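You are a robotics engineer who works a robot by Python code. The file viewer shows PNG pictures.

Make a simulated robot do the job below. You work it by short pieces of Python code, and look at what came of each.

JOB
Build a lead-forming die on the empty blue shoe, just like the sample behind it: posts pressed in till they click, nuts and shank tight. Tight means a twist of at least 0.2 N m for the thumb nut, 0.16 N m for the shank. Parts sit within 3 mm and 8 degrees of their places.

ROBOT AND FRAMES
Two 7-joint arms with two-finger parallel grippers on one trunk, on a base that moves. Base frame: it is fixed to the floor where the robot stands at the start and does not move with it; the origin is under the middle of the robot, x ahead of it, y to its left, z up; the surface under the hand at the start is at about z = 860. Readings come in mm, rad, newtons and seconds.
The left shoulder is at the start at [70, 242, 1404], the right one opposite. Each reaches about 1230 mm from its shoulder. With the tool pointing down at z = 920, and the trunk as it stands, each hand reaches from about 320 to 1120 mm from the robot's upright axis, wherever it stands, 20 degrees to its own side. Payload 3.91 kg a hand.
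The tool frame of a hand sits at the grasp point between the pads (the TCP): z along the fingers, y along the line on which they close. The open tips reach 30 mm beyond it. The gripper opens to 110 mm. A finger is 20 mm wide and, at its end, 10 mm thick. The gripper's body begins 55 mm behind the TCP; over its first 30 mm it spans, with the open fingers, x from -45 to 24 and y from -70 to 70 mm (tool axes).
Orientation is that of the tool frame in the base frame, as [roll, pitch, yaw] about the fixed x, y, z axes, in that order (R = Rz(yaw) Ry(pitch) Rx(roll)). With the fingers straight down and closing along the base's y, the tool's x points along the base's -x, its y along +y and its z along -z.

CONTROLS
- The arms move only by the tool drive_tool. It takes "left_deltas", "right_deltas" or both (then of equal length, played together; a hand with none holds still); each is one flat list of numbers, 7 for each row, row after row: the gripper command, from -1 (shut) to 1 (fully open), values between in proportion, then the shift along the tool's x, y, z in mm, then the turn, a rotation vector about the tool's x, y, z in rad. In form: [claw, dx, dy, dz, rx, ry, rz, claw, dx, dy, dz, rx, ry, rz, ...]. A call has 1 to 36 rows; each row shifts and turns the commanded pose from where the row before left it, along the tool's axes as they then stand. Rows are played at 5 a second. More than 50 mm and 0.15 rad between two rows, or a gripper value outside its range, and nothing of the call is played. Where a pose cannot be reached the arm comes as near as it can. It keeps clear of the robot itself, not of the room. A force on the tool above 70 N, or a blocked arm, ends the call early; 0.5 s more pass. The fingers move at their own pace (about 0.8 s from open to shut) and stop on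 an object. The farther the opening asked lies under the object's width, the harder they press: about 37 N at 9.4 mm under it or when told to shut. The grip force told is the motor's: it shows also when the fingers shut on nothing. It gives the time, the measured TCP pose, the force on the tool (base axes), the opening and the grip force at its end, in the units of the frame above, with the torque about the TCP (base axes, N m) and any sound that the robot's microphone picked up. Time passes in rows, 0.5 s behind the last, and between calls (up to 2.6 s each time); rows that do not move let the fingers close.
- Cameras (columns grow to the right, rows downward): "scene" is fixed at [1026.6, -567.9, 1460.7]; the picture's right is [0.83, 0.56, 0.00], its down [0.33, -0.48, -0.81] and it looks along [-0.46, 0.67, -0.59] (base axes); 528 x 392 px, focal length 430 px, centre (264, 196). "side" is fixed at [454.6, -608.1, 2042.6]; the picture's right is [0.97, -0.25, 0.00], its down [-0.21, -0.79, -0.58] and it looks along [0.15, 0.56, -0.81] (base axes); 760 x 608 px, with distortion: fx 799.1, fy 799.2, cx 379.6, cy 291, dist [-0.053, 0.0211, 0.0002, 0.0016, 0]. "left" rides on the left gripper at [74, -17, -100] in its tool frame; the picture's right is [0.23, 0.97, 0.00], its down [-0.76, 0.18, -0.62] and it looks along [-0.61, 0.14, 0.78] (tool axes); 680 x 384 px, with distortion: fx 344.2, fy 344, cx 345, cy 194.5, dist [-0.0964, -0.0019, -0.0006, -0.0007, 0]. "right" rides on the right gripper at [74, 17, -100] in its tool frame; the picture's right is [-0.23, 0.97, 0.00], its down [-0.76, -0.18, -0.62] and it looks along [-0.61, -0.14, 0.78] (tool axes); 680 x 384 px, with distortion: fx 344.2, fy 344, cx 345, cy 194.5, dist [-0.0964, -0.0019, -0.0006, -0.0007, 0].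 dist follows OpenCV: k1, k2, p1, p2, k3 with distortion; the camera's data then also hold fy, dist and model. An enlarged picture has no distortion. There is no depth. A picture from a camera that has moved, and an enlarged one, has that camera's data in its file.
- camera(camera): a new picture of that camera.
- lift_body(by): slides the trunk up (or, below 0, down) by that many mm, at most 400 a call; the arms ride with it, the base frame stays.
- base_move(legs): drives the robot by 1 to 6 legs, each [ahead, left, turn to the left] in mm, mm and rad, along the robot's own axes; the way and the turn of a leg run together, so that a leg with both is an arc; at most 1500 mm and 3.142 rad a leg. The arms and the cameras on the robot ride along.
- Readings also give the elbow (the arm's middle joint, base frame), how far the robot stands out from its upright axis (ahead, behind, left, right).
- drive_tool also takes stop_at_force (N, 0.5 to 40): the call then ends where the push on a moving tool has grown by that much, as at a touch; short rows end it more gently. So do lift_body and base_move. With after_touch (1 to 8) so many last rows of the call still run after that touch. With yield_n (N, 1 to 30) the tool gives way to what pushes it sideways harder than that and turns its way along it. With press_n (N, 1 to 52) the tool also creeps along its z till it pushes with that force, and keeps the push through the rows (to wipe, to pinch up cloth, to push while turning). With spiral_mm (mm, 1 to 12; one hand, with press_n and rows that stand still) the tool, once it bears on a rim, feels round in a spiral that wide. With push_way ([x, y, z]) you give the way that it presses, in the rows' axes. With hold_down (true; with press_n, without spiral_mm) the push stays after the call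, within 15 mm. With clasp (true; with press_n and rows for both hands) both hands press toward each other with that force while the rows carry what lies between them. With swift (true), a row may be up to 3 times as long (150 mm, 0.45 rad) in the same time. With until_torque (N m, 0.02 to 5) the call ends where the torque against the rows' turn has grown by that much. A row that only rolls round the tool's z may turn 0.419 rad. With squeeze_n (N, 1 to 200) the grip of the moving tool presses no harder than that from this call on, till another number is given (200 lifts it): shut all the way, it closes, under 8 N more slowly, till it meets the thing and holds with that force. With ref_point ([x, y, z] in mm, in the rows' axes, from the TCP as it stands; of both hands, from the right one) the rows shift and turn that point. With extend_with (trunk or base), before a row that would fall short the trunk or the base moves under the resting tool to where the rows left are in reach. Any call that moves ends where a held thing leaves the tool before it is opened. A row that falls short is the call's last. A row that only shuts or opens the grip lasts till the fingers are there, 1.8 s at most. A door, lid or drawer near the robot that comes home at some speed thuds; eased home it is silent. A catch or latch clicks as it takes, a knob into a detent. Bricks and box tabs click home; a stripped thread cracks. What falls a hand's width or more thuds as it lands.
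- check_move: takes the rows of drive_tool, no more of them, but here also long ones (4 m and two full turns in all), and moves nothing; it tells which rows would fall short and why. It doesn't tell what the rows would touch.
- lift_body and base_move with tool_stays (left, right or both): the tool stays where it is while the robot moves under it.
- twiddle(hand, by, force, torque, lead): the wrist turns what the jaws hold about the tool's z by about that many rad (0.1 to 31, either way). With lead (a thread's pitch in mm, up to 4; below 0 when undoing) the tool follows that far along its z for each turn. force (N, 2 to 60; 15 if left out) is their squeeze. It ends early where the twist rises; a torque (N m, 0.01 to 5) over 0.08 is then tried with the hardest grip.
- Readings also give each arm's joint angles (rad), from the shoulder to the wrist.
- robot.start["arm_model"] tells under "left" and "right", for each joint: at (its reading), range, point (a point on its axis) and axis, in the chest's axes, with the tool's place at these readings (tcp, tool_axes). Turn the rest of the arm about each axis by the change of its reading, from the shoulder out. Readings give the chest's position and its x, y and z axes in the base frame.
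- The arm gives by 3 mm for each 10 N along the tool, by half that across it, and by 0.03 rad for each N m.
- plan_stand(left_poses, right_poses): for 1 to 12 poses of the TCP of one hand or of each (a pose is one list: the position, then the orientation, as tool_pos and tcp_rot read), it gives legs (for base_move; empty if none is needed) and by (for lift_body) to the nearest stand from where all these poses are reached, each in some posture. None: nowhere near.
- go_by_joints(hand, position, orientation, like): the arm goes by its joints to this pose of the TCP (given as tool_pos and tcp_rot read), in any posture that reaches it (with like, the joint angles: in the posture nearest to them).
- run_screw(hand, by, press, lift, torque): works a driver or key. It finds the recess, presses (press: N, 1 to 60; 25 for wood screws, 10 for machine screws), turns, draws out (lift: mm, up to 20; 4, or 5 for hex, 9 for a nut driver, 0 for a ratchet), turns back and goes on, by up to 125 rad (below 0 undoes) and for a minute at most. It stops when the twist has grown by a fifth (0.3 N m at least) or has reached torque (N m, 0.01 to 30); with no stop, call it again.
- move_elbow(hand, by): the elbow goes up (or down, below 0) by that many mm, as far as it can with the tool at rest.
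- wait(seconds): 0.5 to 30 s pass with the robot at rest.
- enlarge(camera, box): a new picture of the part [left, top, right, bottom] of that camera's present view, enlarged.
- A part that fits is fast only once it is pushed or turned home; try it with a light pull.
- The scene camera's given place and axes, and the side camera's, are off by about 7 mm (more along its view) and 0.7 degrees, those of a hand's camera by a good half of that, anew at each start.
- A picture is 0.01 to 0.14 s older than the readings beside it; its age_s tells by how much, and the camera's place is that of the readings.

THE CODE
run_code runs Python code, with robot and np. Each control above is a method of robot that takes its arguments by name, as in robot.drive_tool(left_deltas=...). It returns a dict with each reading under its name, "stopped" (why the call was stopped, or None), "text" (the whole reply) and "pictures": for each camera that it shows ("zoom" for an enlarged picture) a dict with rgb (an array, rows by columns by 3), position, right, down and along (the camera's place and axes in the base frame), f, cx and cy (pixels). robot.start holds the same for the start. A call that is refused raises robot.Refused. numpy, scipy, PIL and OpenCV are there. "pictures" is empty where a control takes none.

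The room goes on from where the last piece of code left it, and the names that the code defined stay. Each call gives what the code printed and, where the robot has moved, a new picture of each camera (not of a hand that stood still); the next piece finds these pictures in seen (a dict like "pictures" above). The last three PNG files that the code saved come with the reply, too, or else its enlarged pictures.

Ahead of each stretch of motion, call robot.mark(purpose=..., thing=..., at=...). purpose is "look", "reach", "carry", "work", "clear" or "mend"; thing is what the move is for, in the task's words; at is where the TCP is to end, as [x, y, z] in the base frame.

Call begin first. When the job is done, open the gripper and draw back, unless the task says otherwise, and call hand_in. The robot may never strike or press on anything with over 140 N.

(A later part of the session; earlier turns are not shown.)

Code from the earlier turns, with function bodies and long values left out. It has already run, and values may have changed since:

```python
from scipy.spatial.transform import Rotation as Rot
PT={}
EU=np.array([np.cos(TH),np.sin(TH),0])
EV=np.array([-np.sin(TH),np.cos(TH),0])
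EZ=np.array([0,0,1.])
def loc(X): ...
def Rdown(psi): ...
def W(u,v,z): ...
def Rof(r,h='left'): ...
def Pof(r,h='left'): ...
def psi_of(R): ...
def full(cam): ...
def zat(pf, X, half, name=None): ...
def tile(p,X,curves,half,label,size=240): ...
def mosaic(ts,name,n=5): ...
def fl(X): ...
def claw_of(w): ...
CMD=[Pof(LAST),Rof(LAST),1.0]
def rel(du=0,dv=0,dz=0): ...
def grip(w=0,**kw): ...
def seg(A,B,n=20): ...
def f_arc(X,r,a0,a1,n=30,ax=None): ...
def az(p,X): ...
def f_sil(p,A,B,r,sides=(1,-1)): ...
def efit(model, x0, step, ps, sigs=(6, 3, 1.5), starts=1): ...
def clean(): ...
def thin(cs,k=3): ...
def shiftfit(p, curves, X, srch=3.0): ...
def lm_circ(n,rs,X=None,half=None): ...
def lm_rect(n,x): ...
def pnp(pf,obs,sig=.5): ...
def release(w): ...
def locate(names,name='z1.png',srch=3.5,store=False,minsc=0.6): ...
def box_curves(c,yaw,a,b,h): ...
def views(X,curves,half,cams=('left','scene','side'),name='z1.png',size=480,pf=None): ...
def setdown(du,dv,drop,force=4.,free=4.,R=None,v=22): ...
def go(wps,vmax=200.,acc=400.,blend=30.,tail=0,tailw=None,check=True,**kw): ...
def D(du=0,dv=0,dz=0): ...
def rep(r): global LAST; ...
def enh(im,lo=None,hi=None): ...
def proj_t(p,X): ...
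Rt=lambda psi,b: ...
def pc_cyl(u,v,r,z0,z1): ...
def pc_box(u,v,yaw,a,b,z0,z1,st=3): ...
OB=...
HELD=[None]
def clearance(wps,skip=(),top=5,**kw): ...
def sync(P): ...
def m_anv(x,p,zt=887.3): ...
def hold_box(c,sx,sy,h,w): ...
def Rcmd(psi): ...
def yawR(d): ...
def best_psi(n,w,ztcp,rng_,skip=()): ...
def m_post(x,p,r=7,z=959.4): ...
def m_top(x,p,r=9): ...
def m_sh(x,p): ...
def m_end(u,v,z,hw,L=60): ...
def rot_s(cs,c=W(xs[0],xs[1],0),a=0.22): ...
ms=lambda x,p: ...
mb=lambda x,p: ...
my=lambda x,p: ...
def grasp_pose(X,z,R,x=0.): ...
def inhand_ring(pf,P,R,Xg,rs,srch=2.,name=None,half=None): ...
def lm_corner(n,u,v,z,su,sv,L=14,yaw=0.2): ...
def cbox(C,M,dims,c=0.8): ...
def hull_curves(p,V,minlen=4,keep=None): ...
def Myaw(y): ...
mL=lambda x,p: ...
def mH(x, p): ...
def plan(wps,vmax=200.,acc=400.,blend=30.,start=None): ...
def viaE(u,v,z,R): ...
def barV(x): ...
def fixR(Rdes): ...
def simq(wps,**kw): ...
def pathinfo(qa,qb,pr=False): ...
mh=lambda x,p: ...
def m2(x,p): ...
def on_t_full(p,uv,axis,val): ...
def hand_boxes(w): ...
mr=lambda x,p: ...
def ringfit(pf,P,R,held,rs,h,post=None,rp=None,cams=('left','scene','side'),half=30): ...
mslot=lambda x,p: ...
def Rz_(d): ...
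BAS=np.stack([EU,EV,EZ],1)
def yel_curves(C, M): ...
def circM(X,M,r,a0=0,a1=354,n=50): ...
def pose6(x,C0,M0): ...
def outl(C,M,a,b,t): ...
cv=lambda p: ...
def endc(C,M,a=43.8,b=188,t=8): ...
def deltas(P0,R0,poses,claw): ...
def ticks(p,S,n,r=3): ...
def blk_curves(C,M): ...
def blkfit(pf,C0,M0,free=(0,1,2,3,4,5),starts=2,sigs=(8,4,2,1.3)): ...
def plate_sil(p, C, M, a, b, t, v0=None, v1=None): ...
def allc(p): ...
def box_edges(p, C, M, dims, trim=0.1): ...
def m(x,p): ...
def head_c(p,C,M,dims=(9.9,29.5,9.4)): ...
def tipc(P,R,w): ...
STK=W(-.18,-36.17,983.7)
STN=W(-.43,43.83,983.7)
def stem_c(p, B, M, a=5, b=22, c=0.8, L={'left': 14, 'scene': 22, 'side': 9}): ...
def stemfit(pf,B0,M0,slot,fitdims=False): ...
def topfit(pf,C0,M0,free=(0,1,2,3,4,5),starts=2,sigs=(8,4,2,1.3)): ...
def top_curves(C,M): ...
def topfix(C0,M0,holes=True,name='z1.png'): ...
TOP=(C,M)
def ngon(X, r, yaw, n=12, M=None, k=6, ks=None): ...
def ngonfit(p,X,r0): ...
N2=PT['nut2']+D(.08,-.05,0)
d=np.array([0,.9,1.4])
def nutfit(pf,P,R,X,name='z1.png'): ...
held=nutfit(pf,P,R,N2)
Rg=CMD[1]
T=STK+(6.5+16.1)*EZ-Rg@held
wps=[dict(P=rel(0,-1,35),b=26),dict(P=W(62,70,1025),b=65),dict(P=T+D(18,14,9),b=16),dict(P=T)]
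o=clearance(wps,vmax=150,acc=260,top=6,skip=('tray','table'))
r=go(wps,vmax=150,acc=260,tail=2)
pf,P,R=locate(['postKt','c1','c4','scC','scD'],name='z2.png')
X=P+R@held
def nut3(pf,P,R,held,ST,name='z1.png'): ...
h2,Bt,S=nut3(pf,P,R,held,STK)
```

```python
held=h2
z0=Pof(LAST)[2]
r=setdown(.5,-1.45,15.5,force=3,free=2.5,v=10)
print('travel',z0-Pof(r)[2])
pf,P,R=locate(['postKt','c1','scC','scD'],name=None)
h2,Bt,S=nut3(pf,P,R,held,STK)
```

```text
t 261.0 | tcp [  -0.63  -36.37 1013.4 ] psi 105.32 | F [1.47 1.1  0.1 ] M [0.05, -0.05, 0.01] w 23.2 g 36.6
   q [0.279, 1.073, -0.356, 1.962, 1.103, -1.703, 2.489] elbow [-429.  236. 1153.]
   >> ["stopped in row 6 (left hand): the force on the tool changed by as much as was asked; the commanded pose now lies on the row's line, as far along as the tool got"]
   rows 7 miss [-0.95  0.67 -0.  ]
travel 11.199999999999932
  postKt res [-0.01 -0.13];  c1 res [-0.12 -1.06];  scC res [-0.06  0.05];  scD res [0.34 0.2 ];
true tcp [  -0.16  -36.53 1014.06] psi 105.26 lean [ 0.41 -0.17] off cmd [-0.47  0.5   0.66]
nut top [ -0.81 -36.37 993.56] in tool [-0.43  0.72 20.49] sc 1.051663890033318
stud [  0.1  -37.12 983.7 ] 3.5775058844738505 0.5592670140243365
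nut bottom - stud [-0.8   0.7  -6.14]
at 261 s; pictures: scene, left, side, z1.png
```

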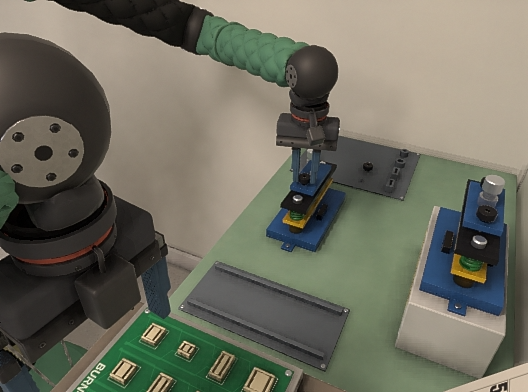

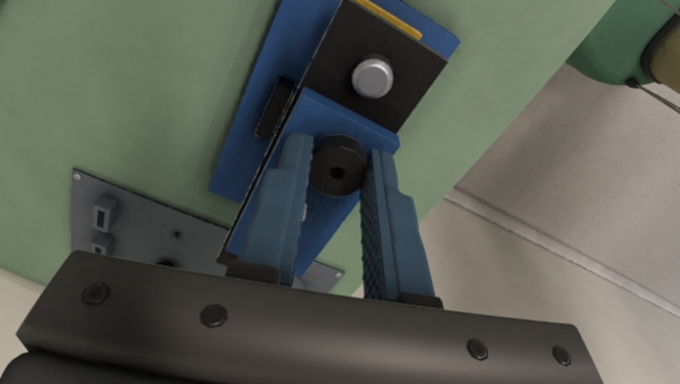

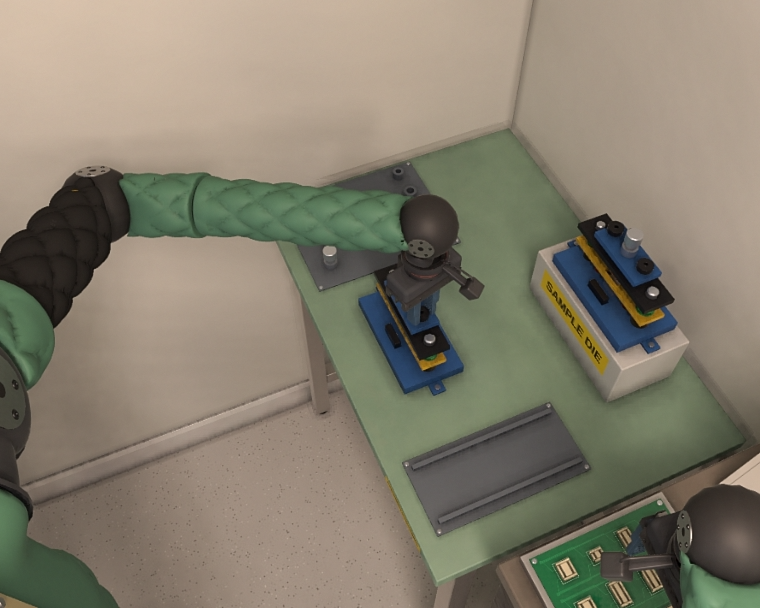

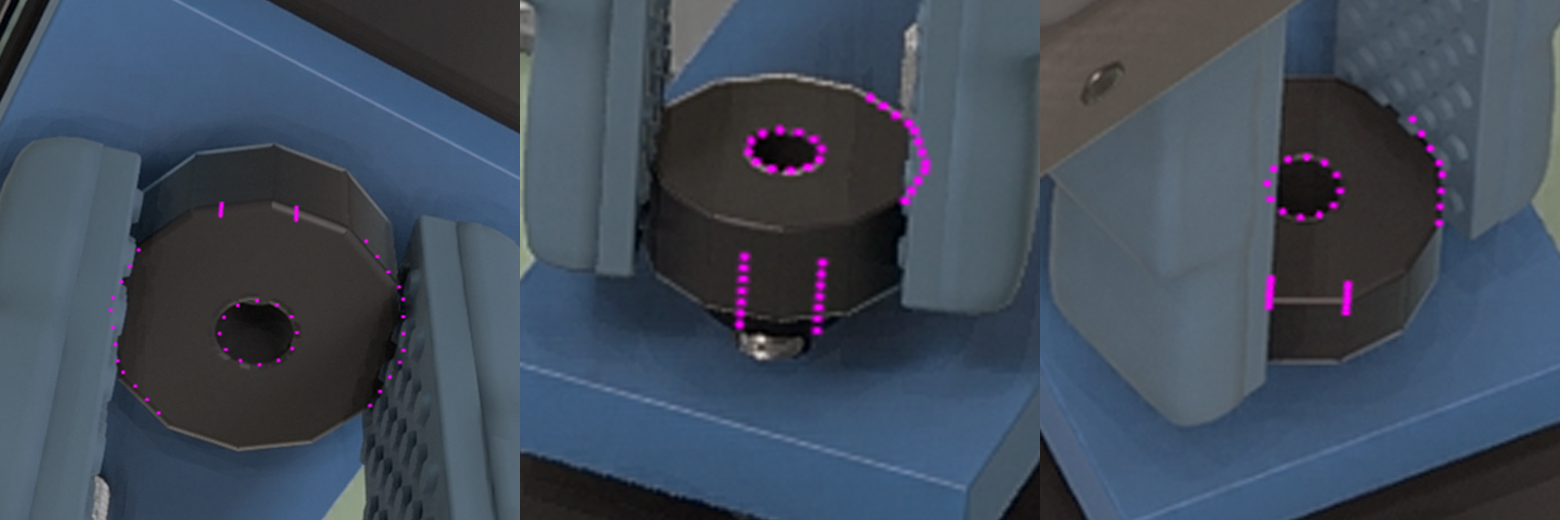

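```python
robot.mark(purpose='work',thing='first thumb nut',at=fl(rel(0,0,-4)))
r=robot.twiddle(hand='left',by=19.,lead=1.0,force=15,torque=0.3);rep(r);print(r['stopped'])
```

```text
t 318.7 | tcp [  -0.9   -35.42 1010.6 ] psi -83.54 | F [ 0.48  0.54 -0.4 ] M [0.04, 0.03, -0.02] w 37.7 g 0.0
   q [0.45, 1.215, -0.634, 1.962, 1.208, -1.532, -0.742] elbow [-413.  261. 1230.]
   >> ['fingers rolled: 19.007', 'strokes: 7']
None
at 319 s; pictures: scene, left, side
```

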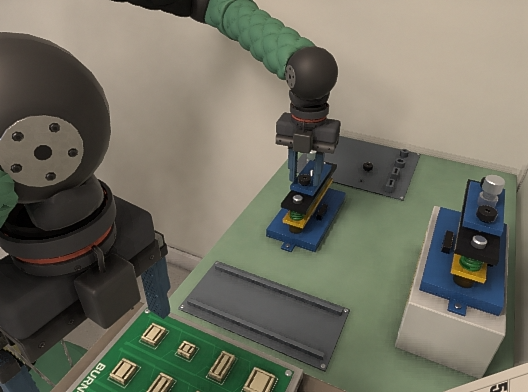

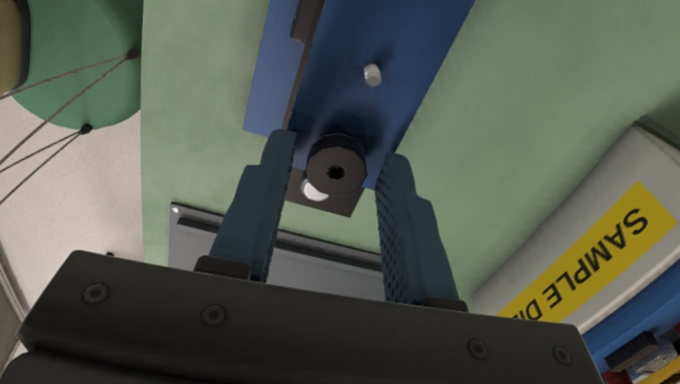

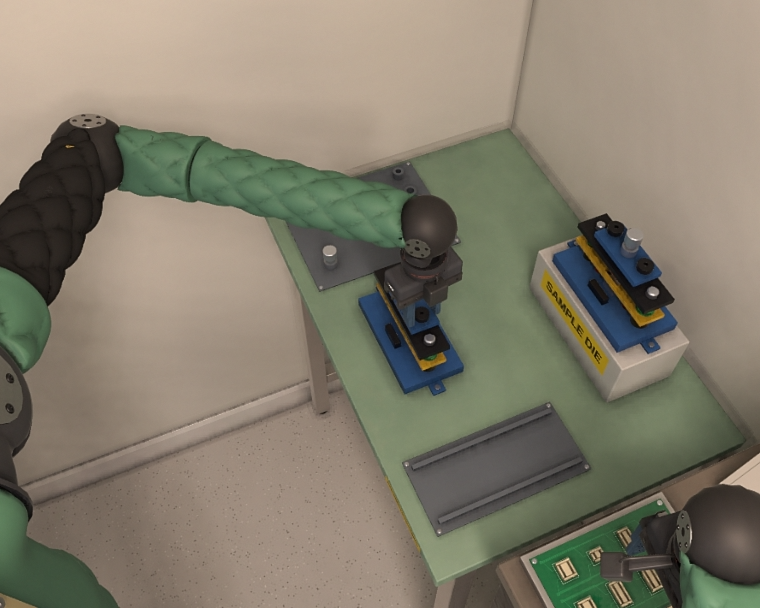

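```python
def resync(r): CMD[:]=[Pof(r),Rdown(psi_of(Rof(r))),claw_of(r['left_width'])]
def nuth(ST,z0,name='z1.png',cams=('scene','side')):
    X=np.array([ST[0],ST[1],z0]);ps=[zat(full(c),X-8*EZ,26) for c in cams];best=None
    def m(x,p):
        T=X+D(*x[:3]);a,d=az(p,T);k0=int(round((a+180-x[3])/30));return [f_arc(T,3.35,0,350,36)]+ngon(T-.4*EZ,12.56,x[3],ks=[k0-1,k0,k0+1,k0+5,k0+6,k0+7],k=10)
    for y in (0,10,20):
        for dz in (-1.5,0,1.5):
            x,sc=efit(m,[0,0,dz,y],[.4,.4,.6,4],ps,sigs=(4,2,1.3))
            if best is None or sc>best[1]: best=(x,sc)
    x,sc=best;print('nut top',loc(X+D(*x[:3])),'yaw',x[3]%30,sc)
    mosaic([tile(p,X-8*EZ,thin(m(x,p),3),24,'',560) for p in ps],name);clean();return X+D(*x[:3]),x[3]%30
NT,yw=nuth(STK,990.6)
C,M=topfix(TOP[0],TOP[1],holes=False,name='z2.png')
```

```text
nut top [ -0.59 -36.06 990.38] yaw 28.45575088967384 1.0902231053894433
[-0.22  0.06 -0.07 -0.37] 1.2509525312984011
holes [  0.01  43.5  973.4 ] [ -0.09 -36.5  973.4 ] studs [ -0.43  43.83 983.7 ] [ -0.18 -36.17 983.7 ]
at 319 s; pictures: z1.png, z2.png
```

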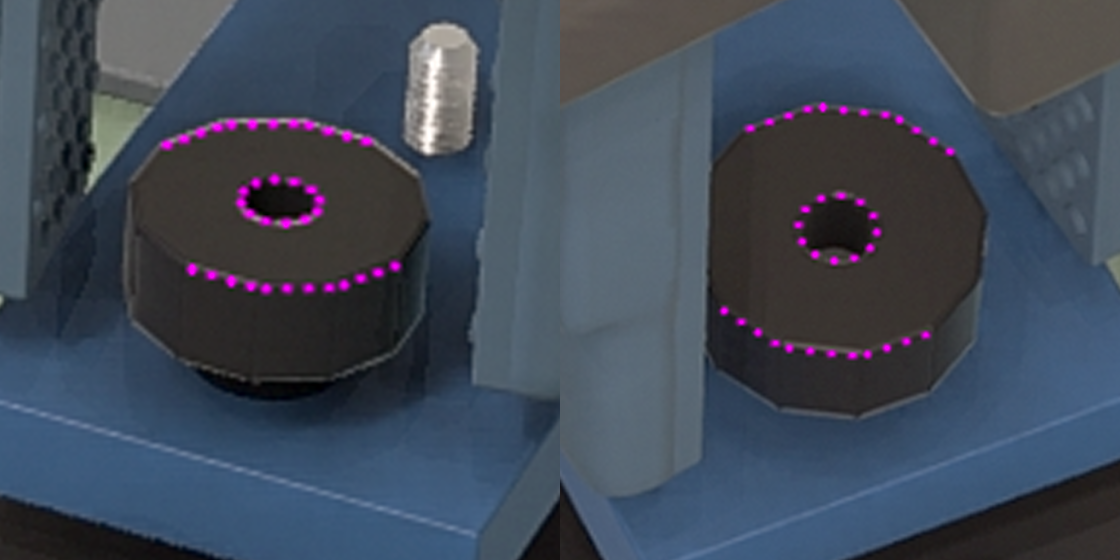

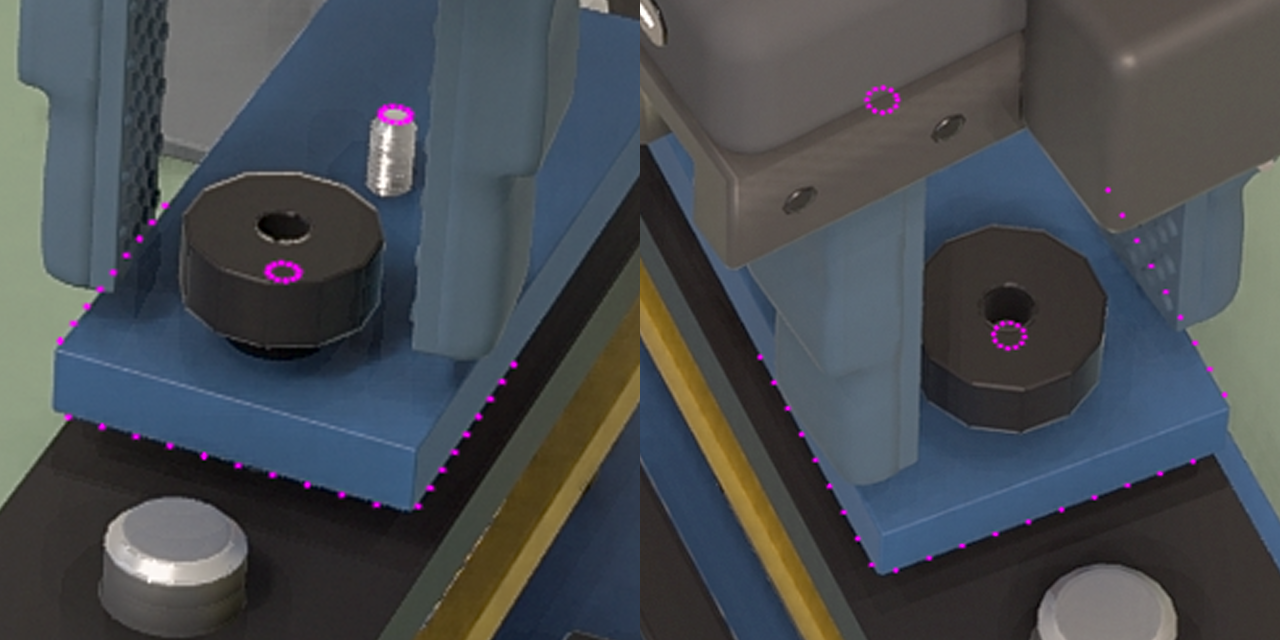

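```python
r=robot.twiddle(hand='left',by=10.,lead=1.0,force=15,torque=0.3);rep(r);print(r['stopped']);print(r['text'])
NT,yw=nuth(STK,989.6)
C,M=topfix(TOP[0],TOP[1],holes=False,name='z2.png')
```

```text
t 355.6 | tcp [  -0.68  -36.76 1008.2 ] psi 242.89 | F [-0.4  -0.65  0.1 ] M [-0.01, 0.03, 0.01] w 37.7 g 0.2
   q [0.483, 1.225, -0.681, 1.963, 1.206, -1.52, -1.318] elbow [-410.  264. 1239.]
   >> ['fingers rolled: 10.001', 'strokes: 5']
None
clock: 355.6
left_tool_pos: [706.8, 65.6, 1008.2]
left_tcp_rot: [3.129, -0.008, 1.239]
left_ft_force: [-0.3, -0.7, 0.1]
left_mean force: [0.31, 0.59, -0.26]
left_moment: [-0.01, 0.03, 0.01]
left_width: 37.7
left_grip_force: 0.2
left_joint angles: [0.483, 1.225, -0.681, 1.963, 1.206, -1.52, -1.318]
left_elbow: [259.4, 306.0, 1238.8]
right_tool_pos: [810.2, -467.2, 1168.2]
right_tcp_rot: [-3.141, -0.002, -3.136]
right_ft_force: [0.4, -1.2, 0.3]
right_mean force: [0.17, 0.27, 0.24]
right_moment: [0.01, -0.02, 0.02]
right_width: 110.1
right_grip_force: 0.0
right_joint angles: [1.183, 0.513, -1.157, 1.841, -1.855, 1.854, -1.925]
right_elbow: [601.6, -913.5, 1235.8]
trunk travel left (down, up): [-849.0, 91.0]
robot x, y, heading: [72.2, -434.7, 0.008]
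stands out: [797.0, 270.0, 841.0, 564.0]
chest position: [84.0, -434.2, 1402.9]
chest axes: [[0.9999, 0.006, -0.0086], [-0.006, 1.0, -0.0029], [0.0086, 0.0029, 1.0]]
fingers rolled: 10.001
strokes: 5
nut top [ -0.76 -36.25 988.82] yaw 26.998369831258465 0.9645215874559504
[-0.15 -0.09 -0.96 -0.33] 1.0747406776564312
holes [  0.05  43.35 972.51] [  0.01 -36.65 972.51] studs [ -0.43  43.83 983.7 ] [ -0.18 -36.17 983.7 ]
at 356 s; pictures: scene, left, side, z1.png, z2.png
```

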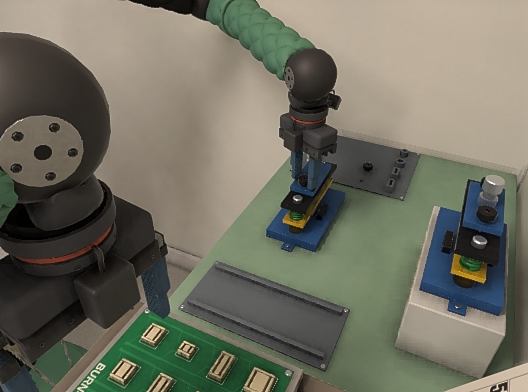

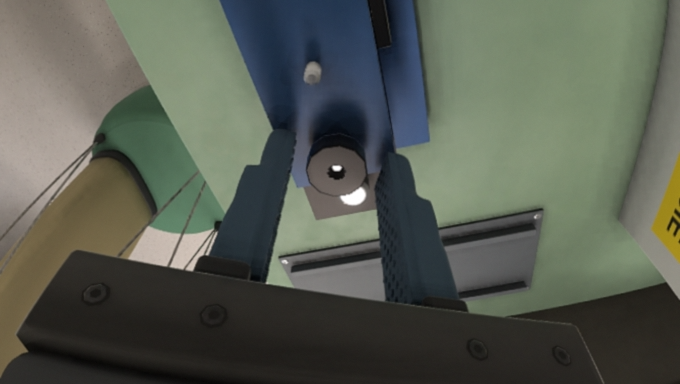

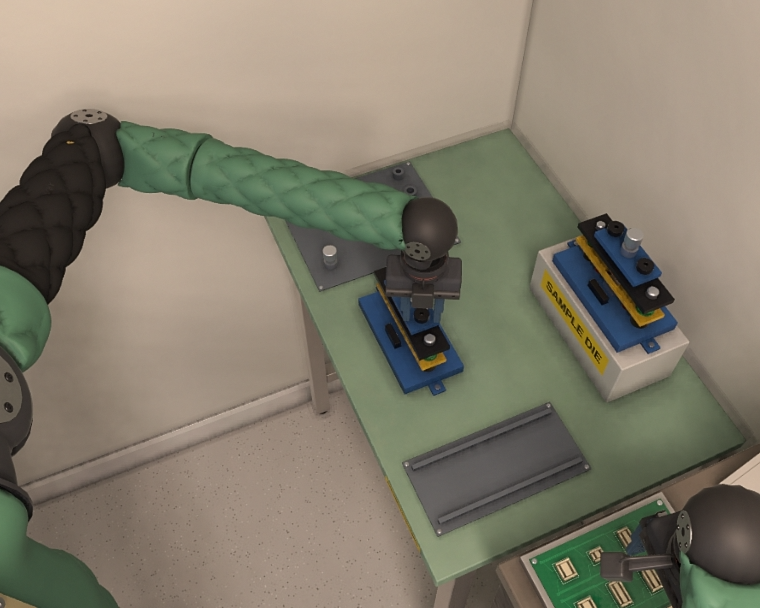

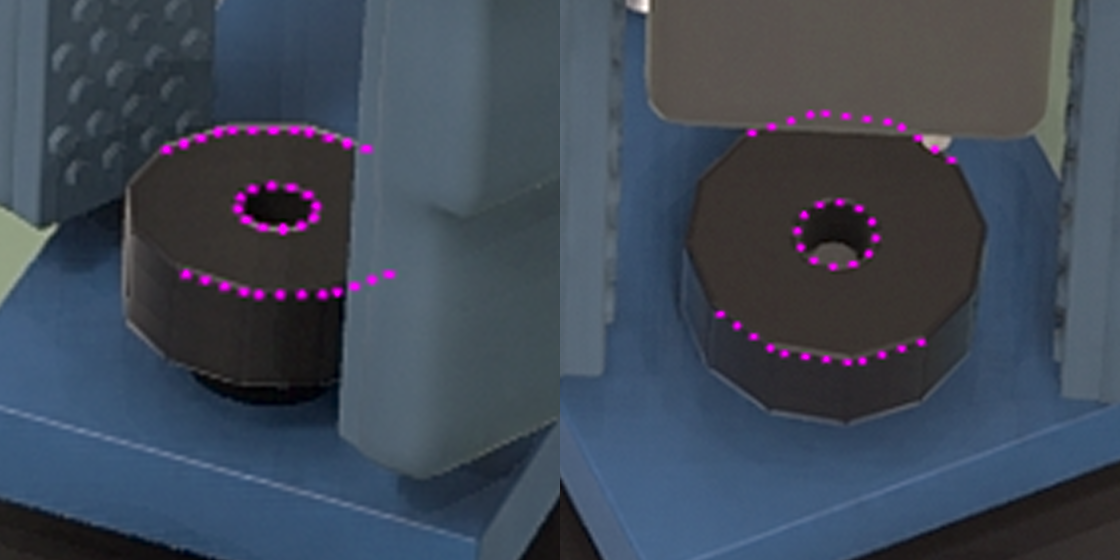

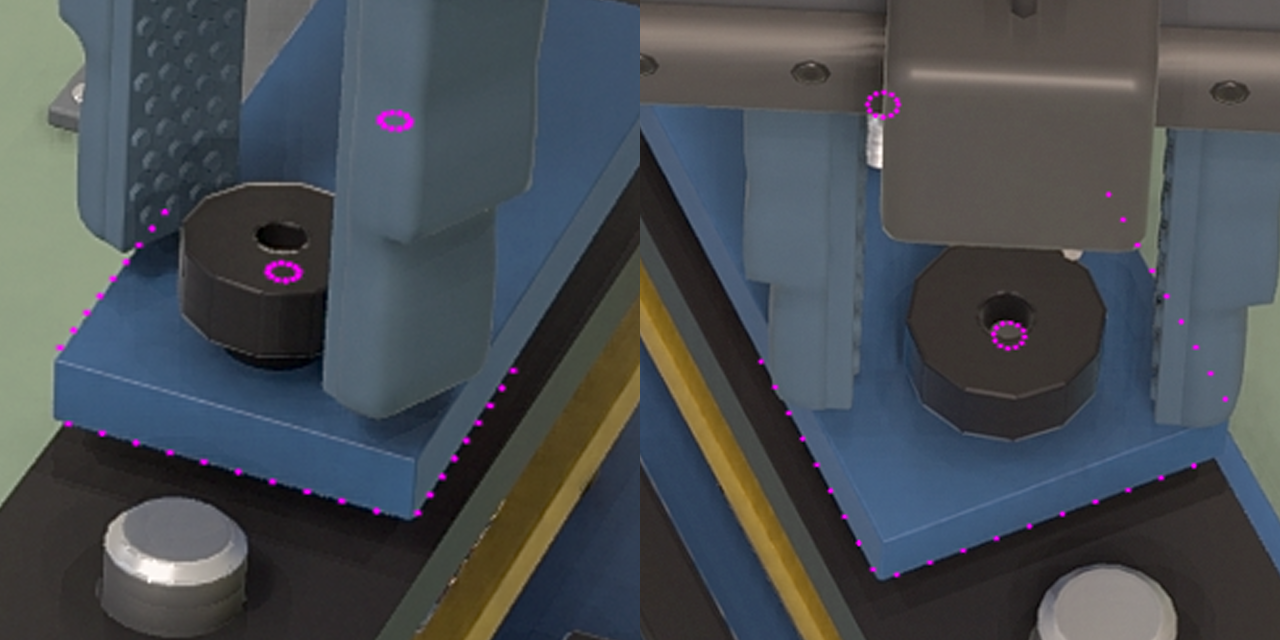

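```python
fs={c:full(c) for c in('scene','side')}
C0,M0=TOP;C0=W(-.05,3.5,973.45);M0=Rz_(0)@BAS
def plate_all(p,C,M,a=49.6,b=109.6,t=9.6):
    return box_edges(p,C-t/2*M[:,2],M,(a,b,t),trim=.03)
ps=[zat(fs['scene'],C0-30*EV,40),zat(fs['scene'],C0+35*EV,40),zat(fs['side'],C0-30*EV,40),zat(fs['side'],C0+35*EV,40)]
mosaic([tile(p,C0+s*EV,thin(plate_all(p,C0,M0),3),38,'',560) for p,s in zip(ps,(-30,35,-30,35))],'z1.png',n=2);clean()
```

```text
at 356 s; pictures: z1.png
```

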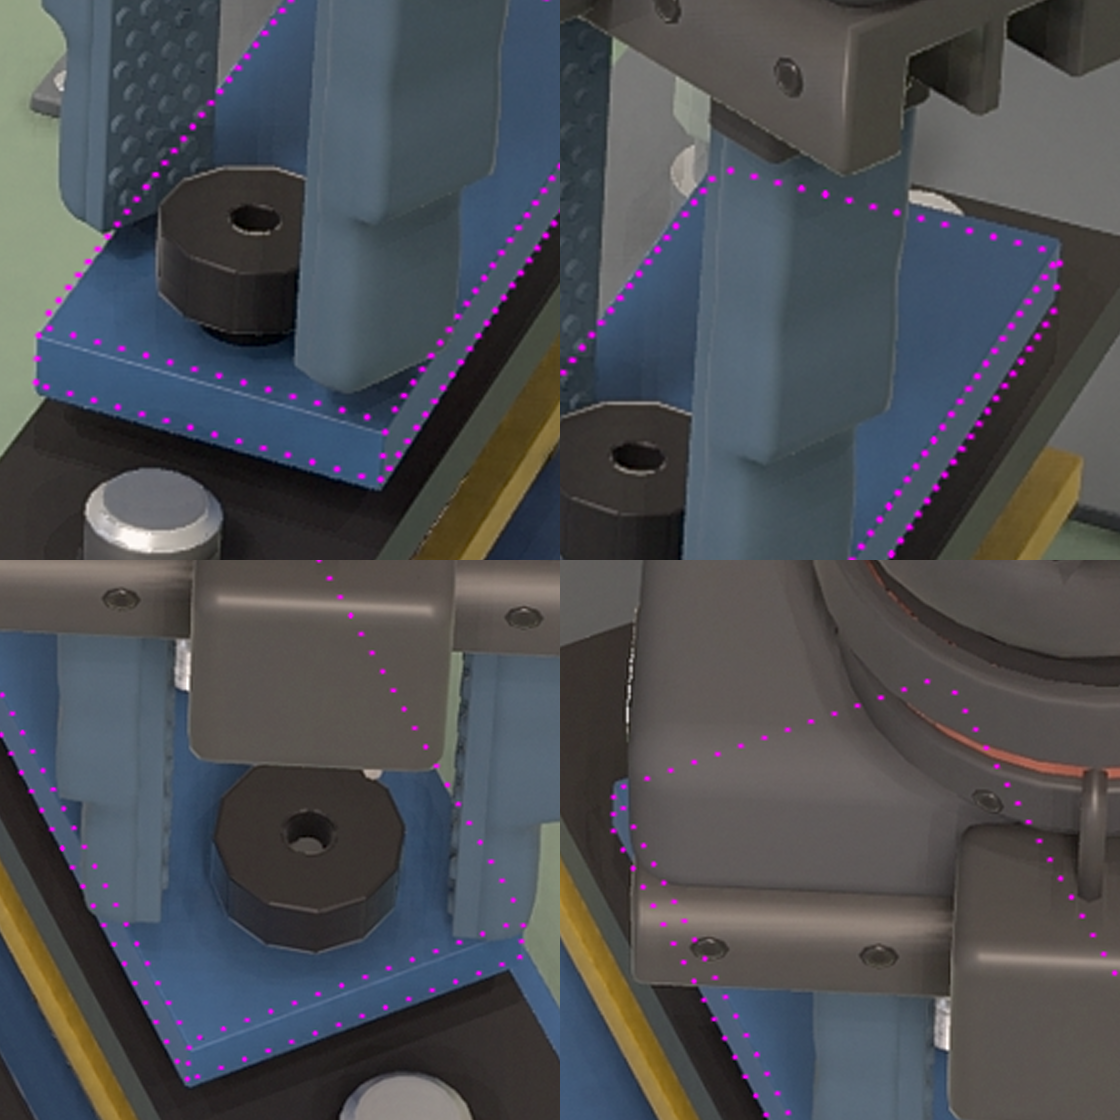

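```python
def pe(p,C,M,a=49.6,b=109.6,t=9.7):
    e1,e2,e3=M.T;K=lambda i,v,z:C+e1*a/2*i+e2*v-e3*z
    return dict(Kb=[seg(K(-.9,-b/2,t),K(.9,-b/2,t),20)],Kt=[seg(K(-.9,-b/2,0),K(.9,-b/2,0),20)],Nt=[seg(K(.3,b/2,0),K(.95,b/2,0),20)],Rb=[seg(K(1,-b/2+2,t),K(1,b/2-2,t),40)],Rn=[seg(K(1,0,t),K(1,b/2-2,t),30)],Rk=[seg(K(1,-b/2+2,t),K(1,0,t),30)],Lb=[seg(K(-1,-b/2+2,t),K(-1,-5,t),30)])
for p,k in zip(ps,(['Kb','Kt','Rk'],['Nt','Rn'],['Kb','Kt','Lb'])): p['part']=k
def mm(x,p):
    M=Rot.from_rotvec(np.radians(x[0])*EU+np.radians(x[3])*EZ).as_matrix()@M0;piv=C0-14.8*EV-9.7*EZ
    C=piv+M@np.array([0,14.8,9.7])+D(x[1],x[2],0);c=pe(p,C,M);return sum([c[k] for k in p['part']],[])
x,sc=efit(mm,[1.9,0,0,0],[.3,.3,.3,.3],ps[:3],sigs=(4,2,1.3),starts=3);print(x,sc,'depth',np.radians(x[0])*18.2)
mosaic([tile(p,C0+s*EV,thin(mm(x,p),2),38,'',520) for p,s in zip(ps,(-30,35,-30))],'z1.png');clean()
```

```text
[ 1.95 -0.06 -0.05 -0.06] 1.3664880578729395 depth 0.6205868147970018
at 356 s; pictures: z1.png
```

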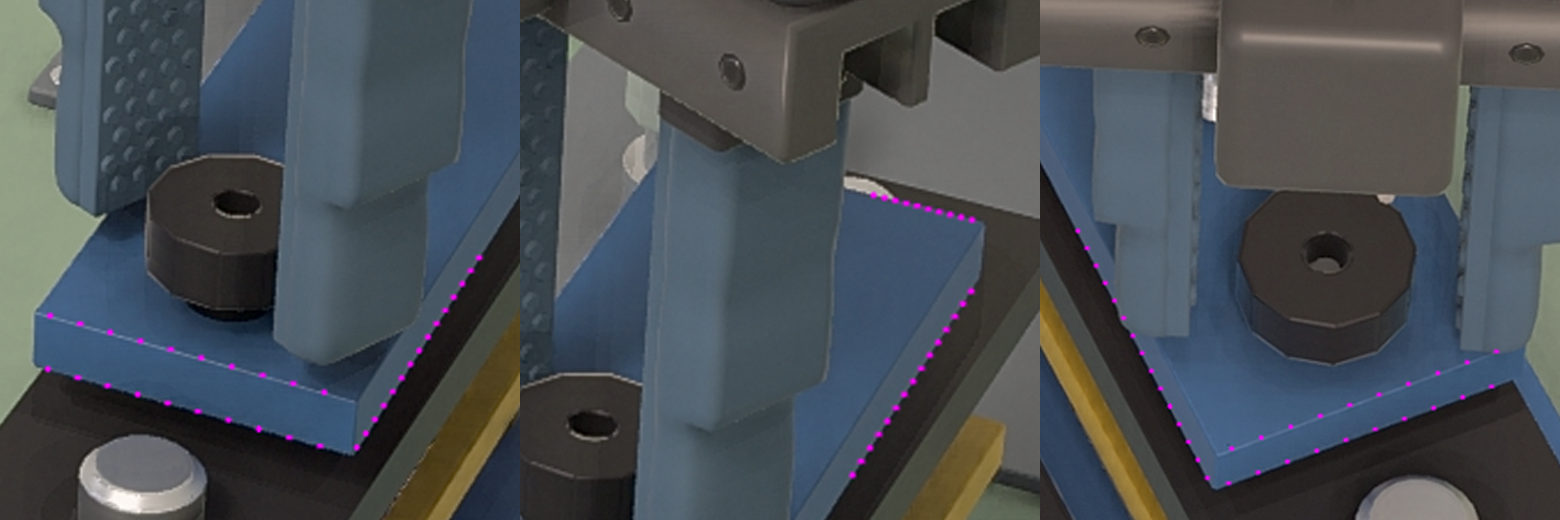

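```python
rz=-np.array([.2,.36,.41,.41,.41,.41,.41,.41,.41,.34,.18]);print(rz.sum())
rows=[-1,0,0,0,0,0,0]
for a in rz: rows+=[-1,0,0,float(a/2/np.pi),0,0,float(a)]
rows+=[round(claw_of(38),4),0,0,0,0,0,0]
print(robot.check_move(left_deltas=rows)['text'])
robot.mark(purpose='mend',thing='first thumb nut',at=fl(Pof(LAST)+.6*EZ))
r=rep(robot.drive_tool(left_deltas=rows,squeeze_n=15))
NT,yw=nuth(STK,989.4)
fs={c:full(c) for c in('scene','side')}
ps=[zat(fs['scene'],C0-30*EV,40),zat(fs['scene'],C0+35*EV,40),zat(fs['side'],C0-30*EV,40)]
for p,k in zip(ps,(['Kb','Kt','Rk'],['Nt','Rn'],['Kb','Kt','Lb'])): p['part']=k
x,sc=efit(mm,[.3,0,0,0],[.3,.3,.3,.3],ps[:3],sigs=(4,2,1.3),starts=3);print(x,sc,'depth',np.radians(x[0])*18.2)
mosaic([tile(p,C0+s*EV,thin(mm(x,p),2),38,'',520) for p,s in zip(ps,(-30,35,-30))],'z2.png');clean()
```

```text
-3.9499999999999997
every row is in reach
t 359.5 | tcp [  -0.83  -36.34 1009.2 ] psi 109.28 | F [0.18 0.58 0.9 ] M [0.0, -0.05, 0.0] w 38.9 g 0.1
   q [0.225, 1.0, -0.253, 1.962, 1.044, -1.759, 2.512] elbow [-436.  218. 1121.]
nut top [ -0.53 -36.29 989.58] yaw 16.548540775346403 1.056799013733946
[ 0.17  0.03 -0.06 -0.24] 1.3608584712670824 depth 0.05361332076122012
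at 360 s; pictures: scene, left, side, z1.png, z2.png
```

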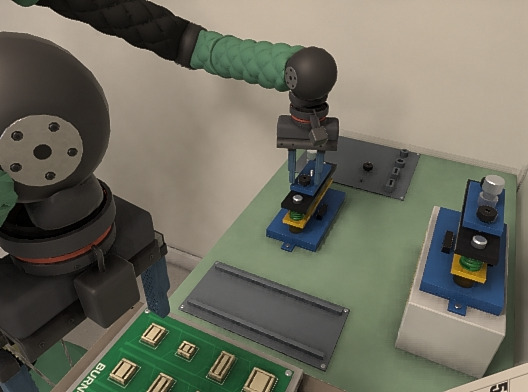

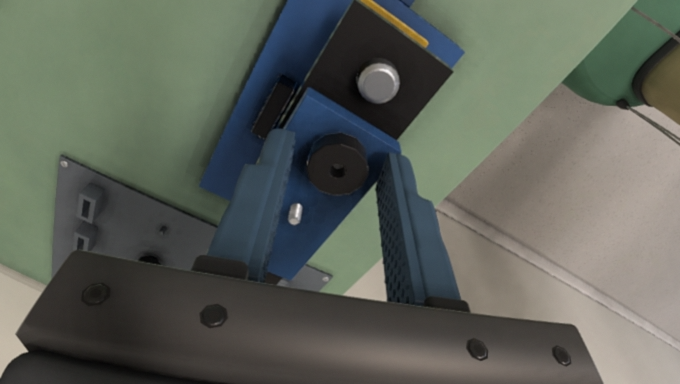

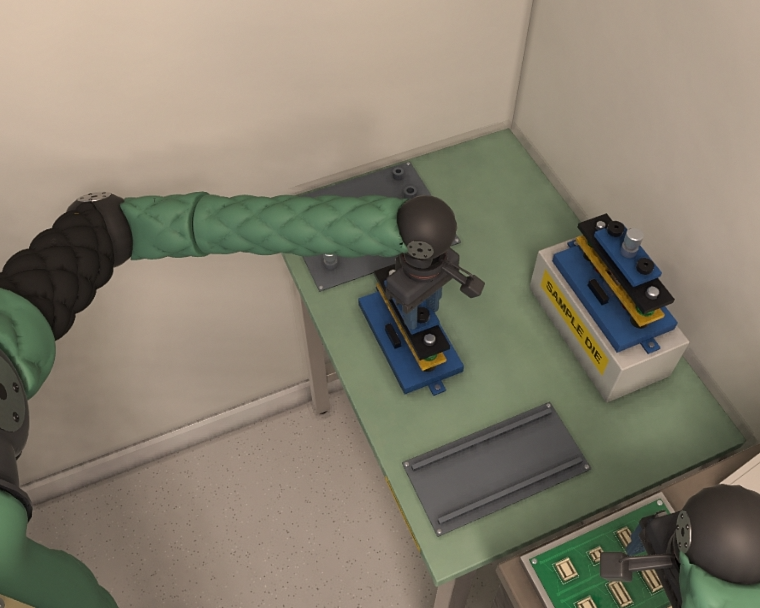

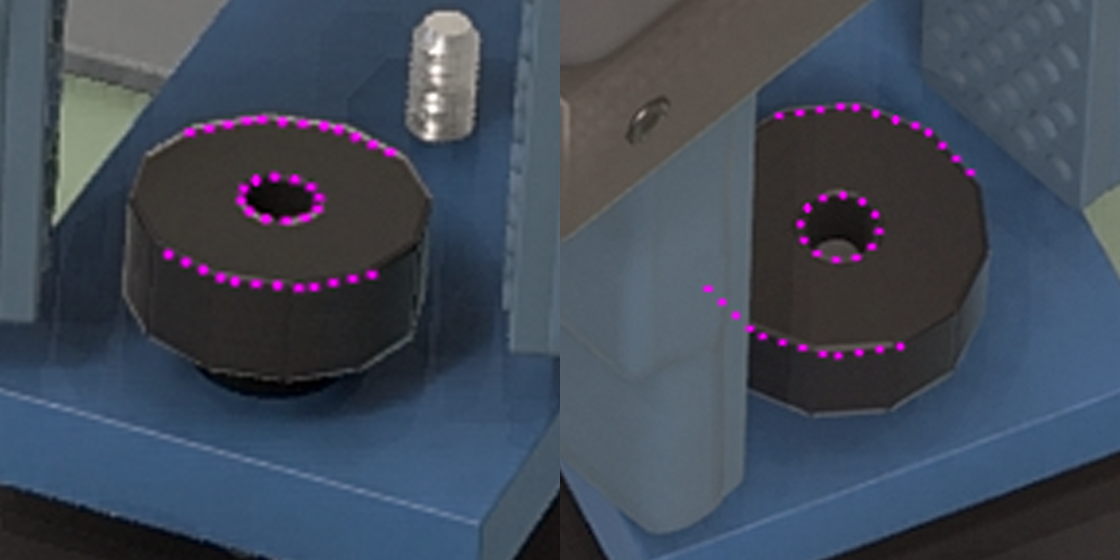

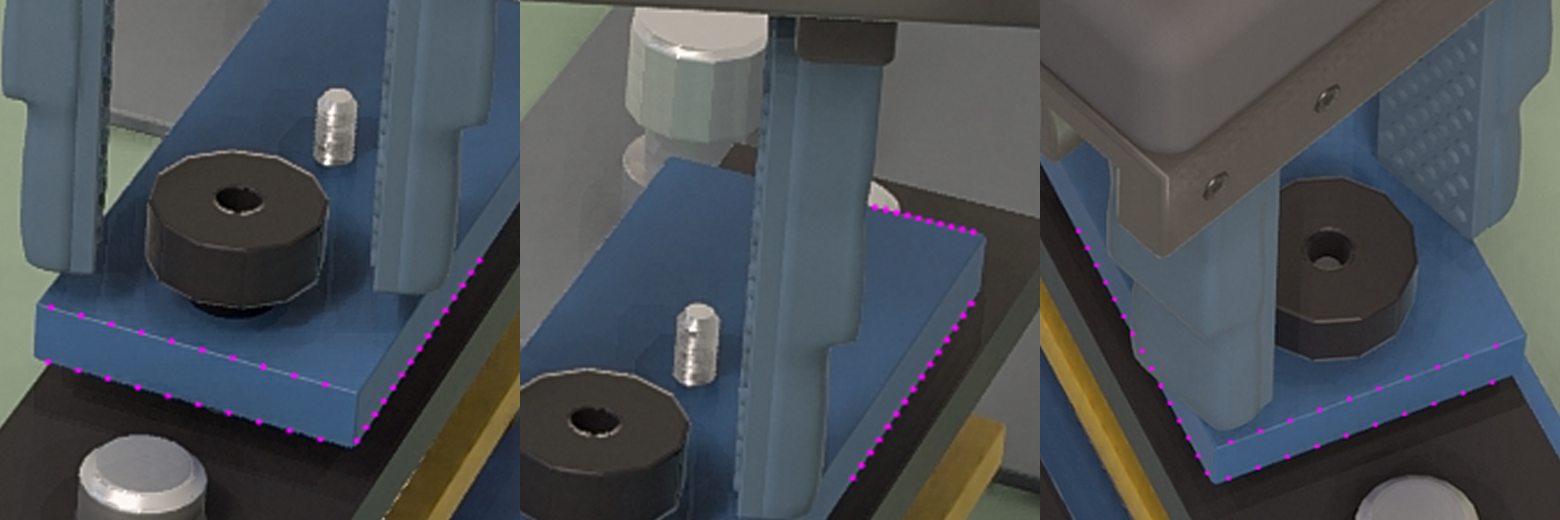

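```python
print(LAST['left_tcp_rot'],np.degrees([Rof(LAST)[:,2]@EU,Rof(LAST)[:,2]@EV]))
CMD[:]=[Pof(LAST),Rdown(109.3),claw_of(38)]
HELD[0]=None;OB['nutK']=pc_cyl(-.4,-36.2,13,973.5,989.6)
RN=Rdown(105.6);N1=PT['nut1']+D(-.1,0,0)
G=grasp_pose(N1,900.6,RN,x=-.3);Hv=G+19*EZ;print(loc(G))
wps=[dict(P=rel(0,0,22),b=10),dict(P=W(42,110,1030),b=70),dict(P=Hv+D(-2,-10,30),R=RN,w=38,b=28),dict(P=Hv)]
o=clearance(wps,vmax=220,acc=380,top=6,skip=('blkP','topP'));assert o[0][1][0]>3.5
robot.mark(purpose='reach',thing='second thumb nut',at=fl(G))
r=go(wps,vmax=220,acc=380,tail=1,squeeze_n=200);assert not r['stopped']
pf,P,R=locate(['nut1','scA','scB','scD','holderK','holderN'],srch=5)
```

```text
[-3.13, -0.011, -1.093] [ 0.83 -0.38]
[ 69.11 246.19 900.6 ]
clear: [(('nutK', 'tip'), (5.6, [-1.0, -36.0, 1017.0])), (('nut1', 'tip'), (9.7, [69.0, 246.0, 920.0])), (('studsP', 'tip'), (14.8, [28.0, 64.0, 1029.0])), (('studC', 'tip'), (15.7, [17.0, 23.0, 1031.0])), (('puF', 'tip'), (21.2, [-1.0, -36.0, 1013.0])), (('nutK', 'finger'), (22.3, [-1.0, -36.0, 1013.0]))]
t 362.5 | tcp [ 70.91 246.98 920.1 ] psi 105.38 | F [ 0.33 -0.55 -0.7 ] M [0.0, 0.02, 0.03] w 38.9 g 0.0
   q [0.223, 1.075, -0.194, 1.382, 1.082, -1.511, 1.902] elbow [-439.  240. 1156.]
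   rows 14 miss [1.8  0.79 0.5 ]
scA out;   nut1 res [ 0.07 -0.18];  scB res [-0.1   0.19];  scD res [-0.06  0.04];  holderK res [ 0.47 -0.02];  holderN res [ 0.48 -0.08];
true tcp [ 71.53 246.27 922.22] psi 105.42 lean [ 1.23 -0.25] off cmd [2.42 0.07 2.62]
at 363 s; pictures: scene, left, side, z1.png
```

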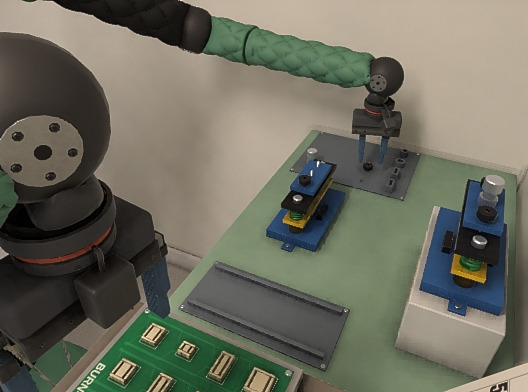

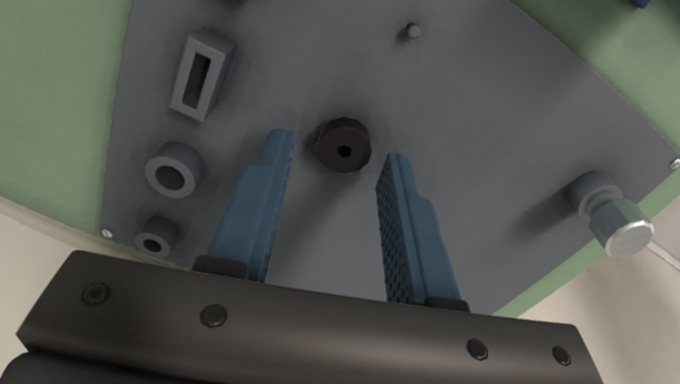

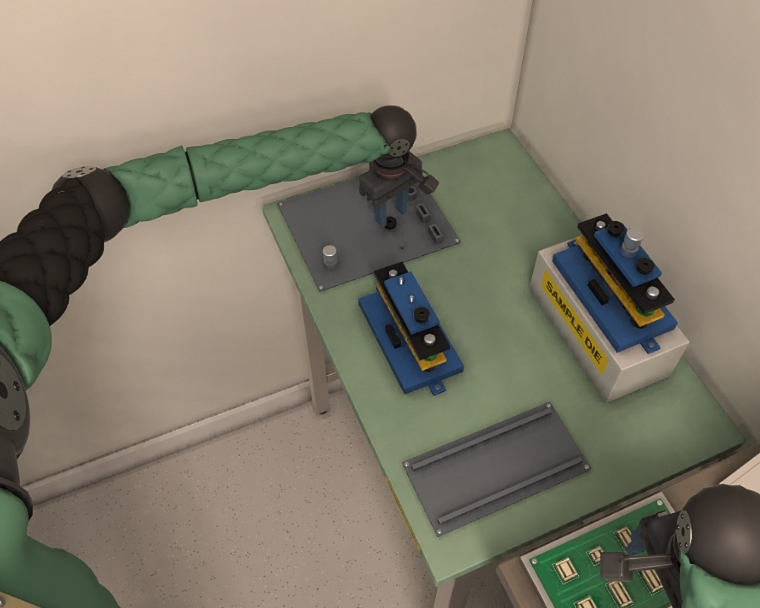

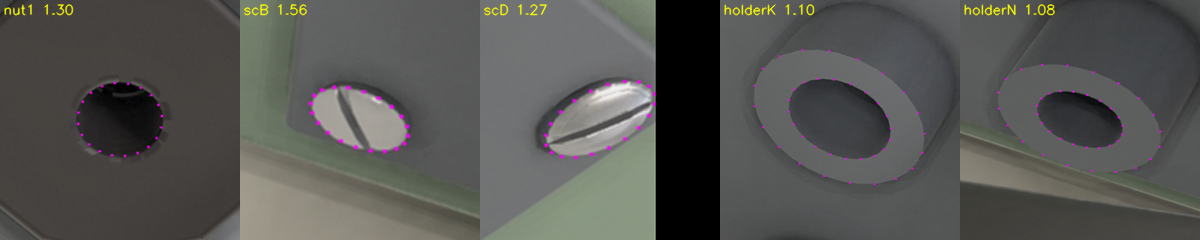

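```python
def withlean(Rv,lu,lv):
    # tool z tipped toward +u by lu deg and toward +v by lv deg
    return Rot.from_rotvec(np.radians(-lu)*EV+np.radians(lv)*EU).as_matrix()@Rv
Rl=withlean(CMD[1],.95,-.22);print(np.degrees([Rl[:,2]@EU,Rl[:,2]@EV]));CMD[1]=Rl
sync(P-.3*EZ)
r=go([dict(P=G+D(-.2,0,0),R=RN)],vmax=60,acc=300,tail=1);assert not r['stopped']
pf,P,R=locate(['nut1','scB','holderK','holderN'],srch=5,name='z1.png')
print('nut in tool',R.T@(N1-P))
```

```text
[ 0.95 -0.22]
t 363.6 | tcp [ 69.26 245.3  898.9 ] psi 105.38 | F [-0.38  1.57  0.2 ] M [0.01, 0.03, 0.01] w 38.9 g 0.0
   q [0.227, 1.061, -0.22, 1.358, 1.072, -1.491, 1.897] elbow [-437.  236. 1148.]
   rows 4 miss [ 0.35 -0.9  -1.7 ]
scB out; holderN out;   nut1 res [0. 0.];  holderK res [-0.03 -0.03];
true tcp [ 69.13 246.03 899.73] psi 105.42 lean [0.33 0.29] off cmd [ 0.22 -0.17 -0.87]
nut in tool [-0.41  0.47 17.61]
at 364 s; pictures: scene, left, side, z1.png
```

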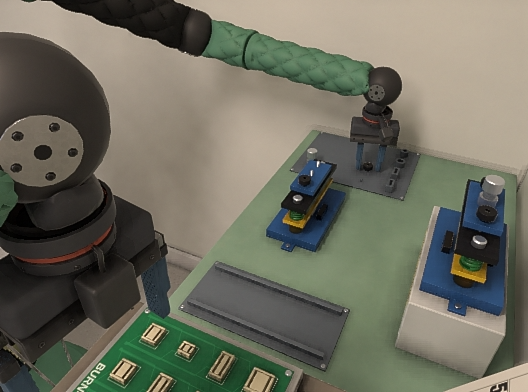

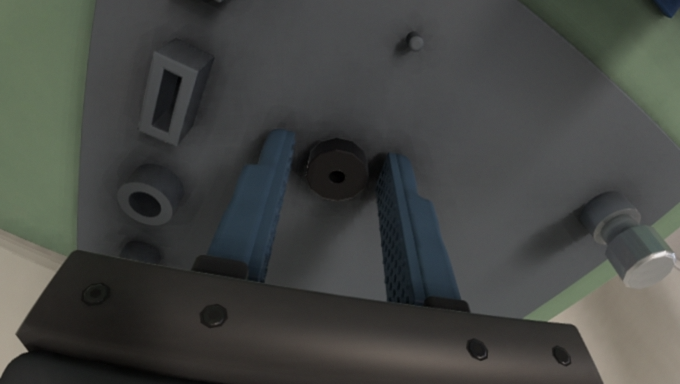

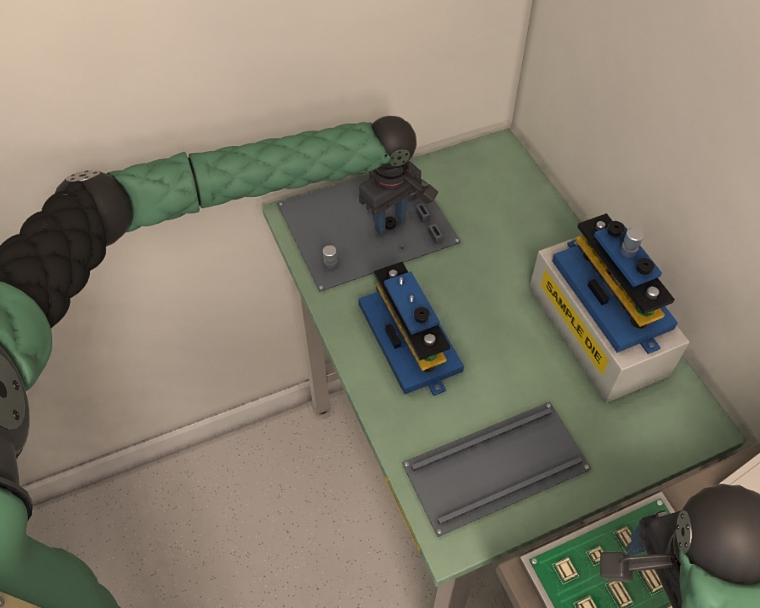

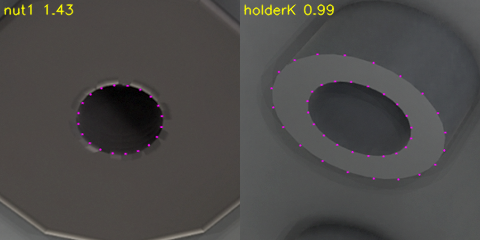

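```python
r=grip(0);assert 21<r['left_width']<26
held=np.array([-.4,.45,17.7])
OB.pop('nut1');hold_box(held,25,25,16.1,23.2)
sync(P);Rg=CMD[1]
T=STN+D(0,-.3,6.5+16.1)-Rg@held;print(loc(T))
wps=[dict(P=rel(0,0,14),b=3),dict(P=rel(0,-1,45),b=26),dict(P=W(42,135,1020),b=60),dict(P=T+D(9,22,9),b=16),dict(P=T)]
o=clearance(wps,vmax=150,acc=260,top=6,skip=('tray','table'));assert o[0][1][0]>4
robot.mark(purpose='carry',thing='second thumb nut',at=fl(T-12*EZ))
r=go(wps,vmax=150,acc=260,tail=2);assert not r['stopped']
lm_circ('stC',[2.],W(-.05,3.45,984.95))
pf,P,R=locate(['stC','c2','c3','scC','scD','holderK'],name='z2.png')
h2,Bt,S=nut3(pf,P,R,held,STN)
```

```text
t 364.1 | tcp [ 69.54 245.15 898.8 ] psi 105.38 | F [-0.66  0.3   0.4 ] M [0.02, 0.02, 0.01] w 23.0 g 36.9
   q [0.229, 1.061, -0.222, 1.356, 1.072, -1.492, 1.895] elbow [-440.  235. 1148.]
[   0.11   43.27 1024.  ]
clear: [(('studsP', 'held'), (6.2, [0.0, 43.0, 1024.0])), (('studsP', 'tip'), (12.9, [0.0, 43.0, 1024.0])), (('topP', 'held'), (16.7, [0.0, 43.0, 1024.0])), (('topP', 'tip'), (20.5, [0.0, 43.0, 1024.0])), (('studC', 'held'), (23.9, [0.0, 43.0, 1024.0])), (('studC', 'tip'), (26.9, [0.0, 43.0, 1024.0]))]
t 367.6 | tcp [   0.6    41.84 1021.7 ] psi 105.38 | F [-0.3   0.04 -0.4 ] M [0.05, 0.0, 0.0] w 23.0 g 37.4
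   q [0.148, 1.103, -0.164, 1.902, 1.121, -1.71, 2.347] elbow [-460.  251. 1165.]
   rows 16 miss [ 0.49 -1.43 -2.3 ]
c2 weak; scD weak;   stC res [ 1.22 -1.71];  c3 res [-0.41 -0.12];  scC res [-0.01  0.1 ];  holderK res [ 0.37 -1.12];
true tcp [  -1.55   42.88 1026.13] psi 105.23 lean [ 0.63 -0.52] off cmd [-1.66 -0.39  2.13]
nut top [  -0.51   42.48 1006.37] in tool [ 0.43 -0.73 19.77] sc 1.0289276144495678
stud [ -0.34  42.69 983.7 ] 2.6550717749947106 1.3120495563940777
nut bottom - stud [ 0.   -0.36  6.67]
at 368 s; pictures: scene, left, side, z2.png, z1.png
```

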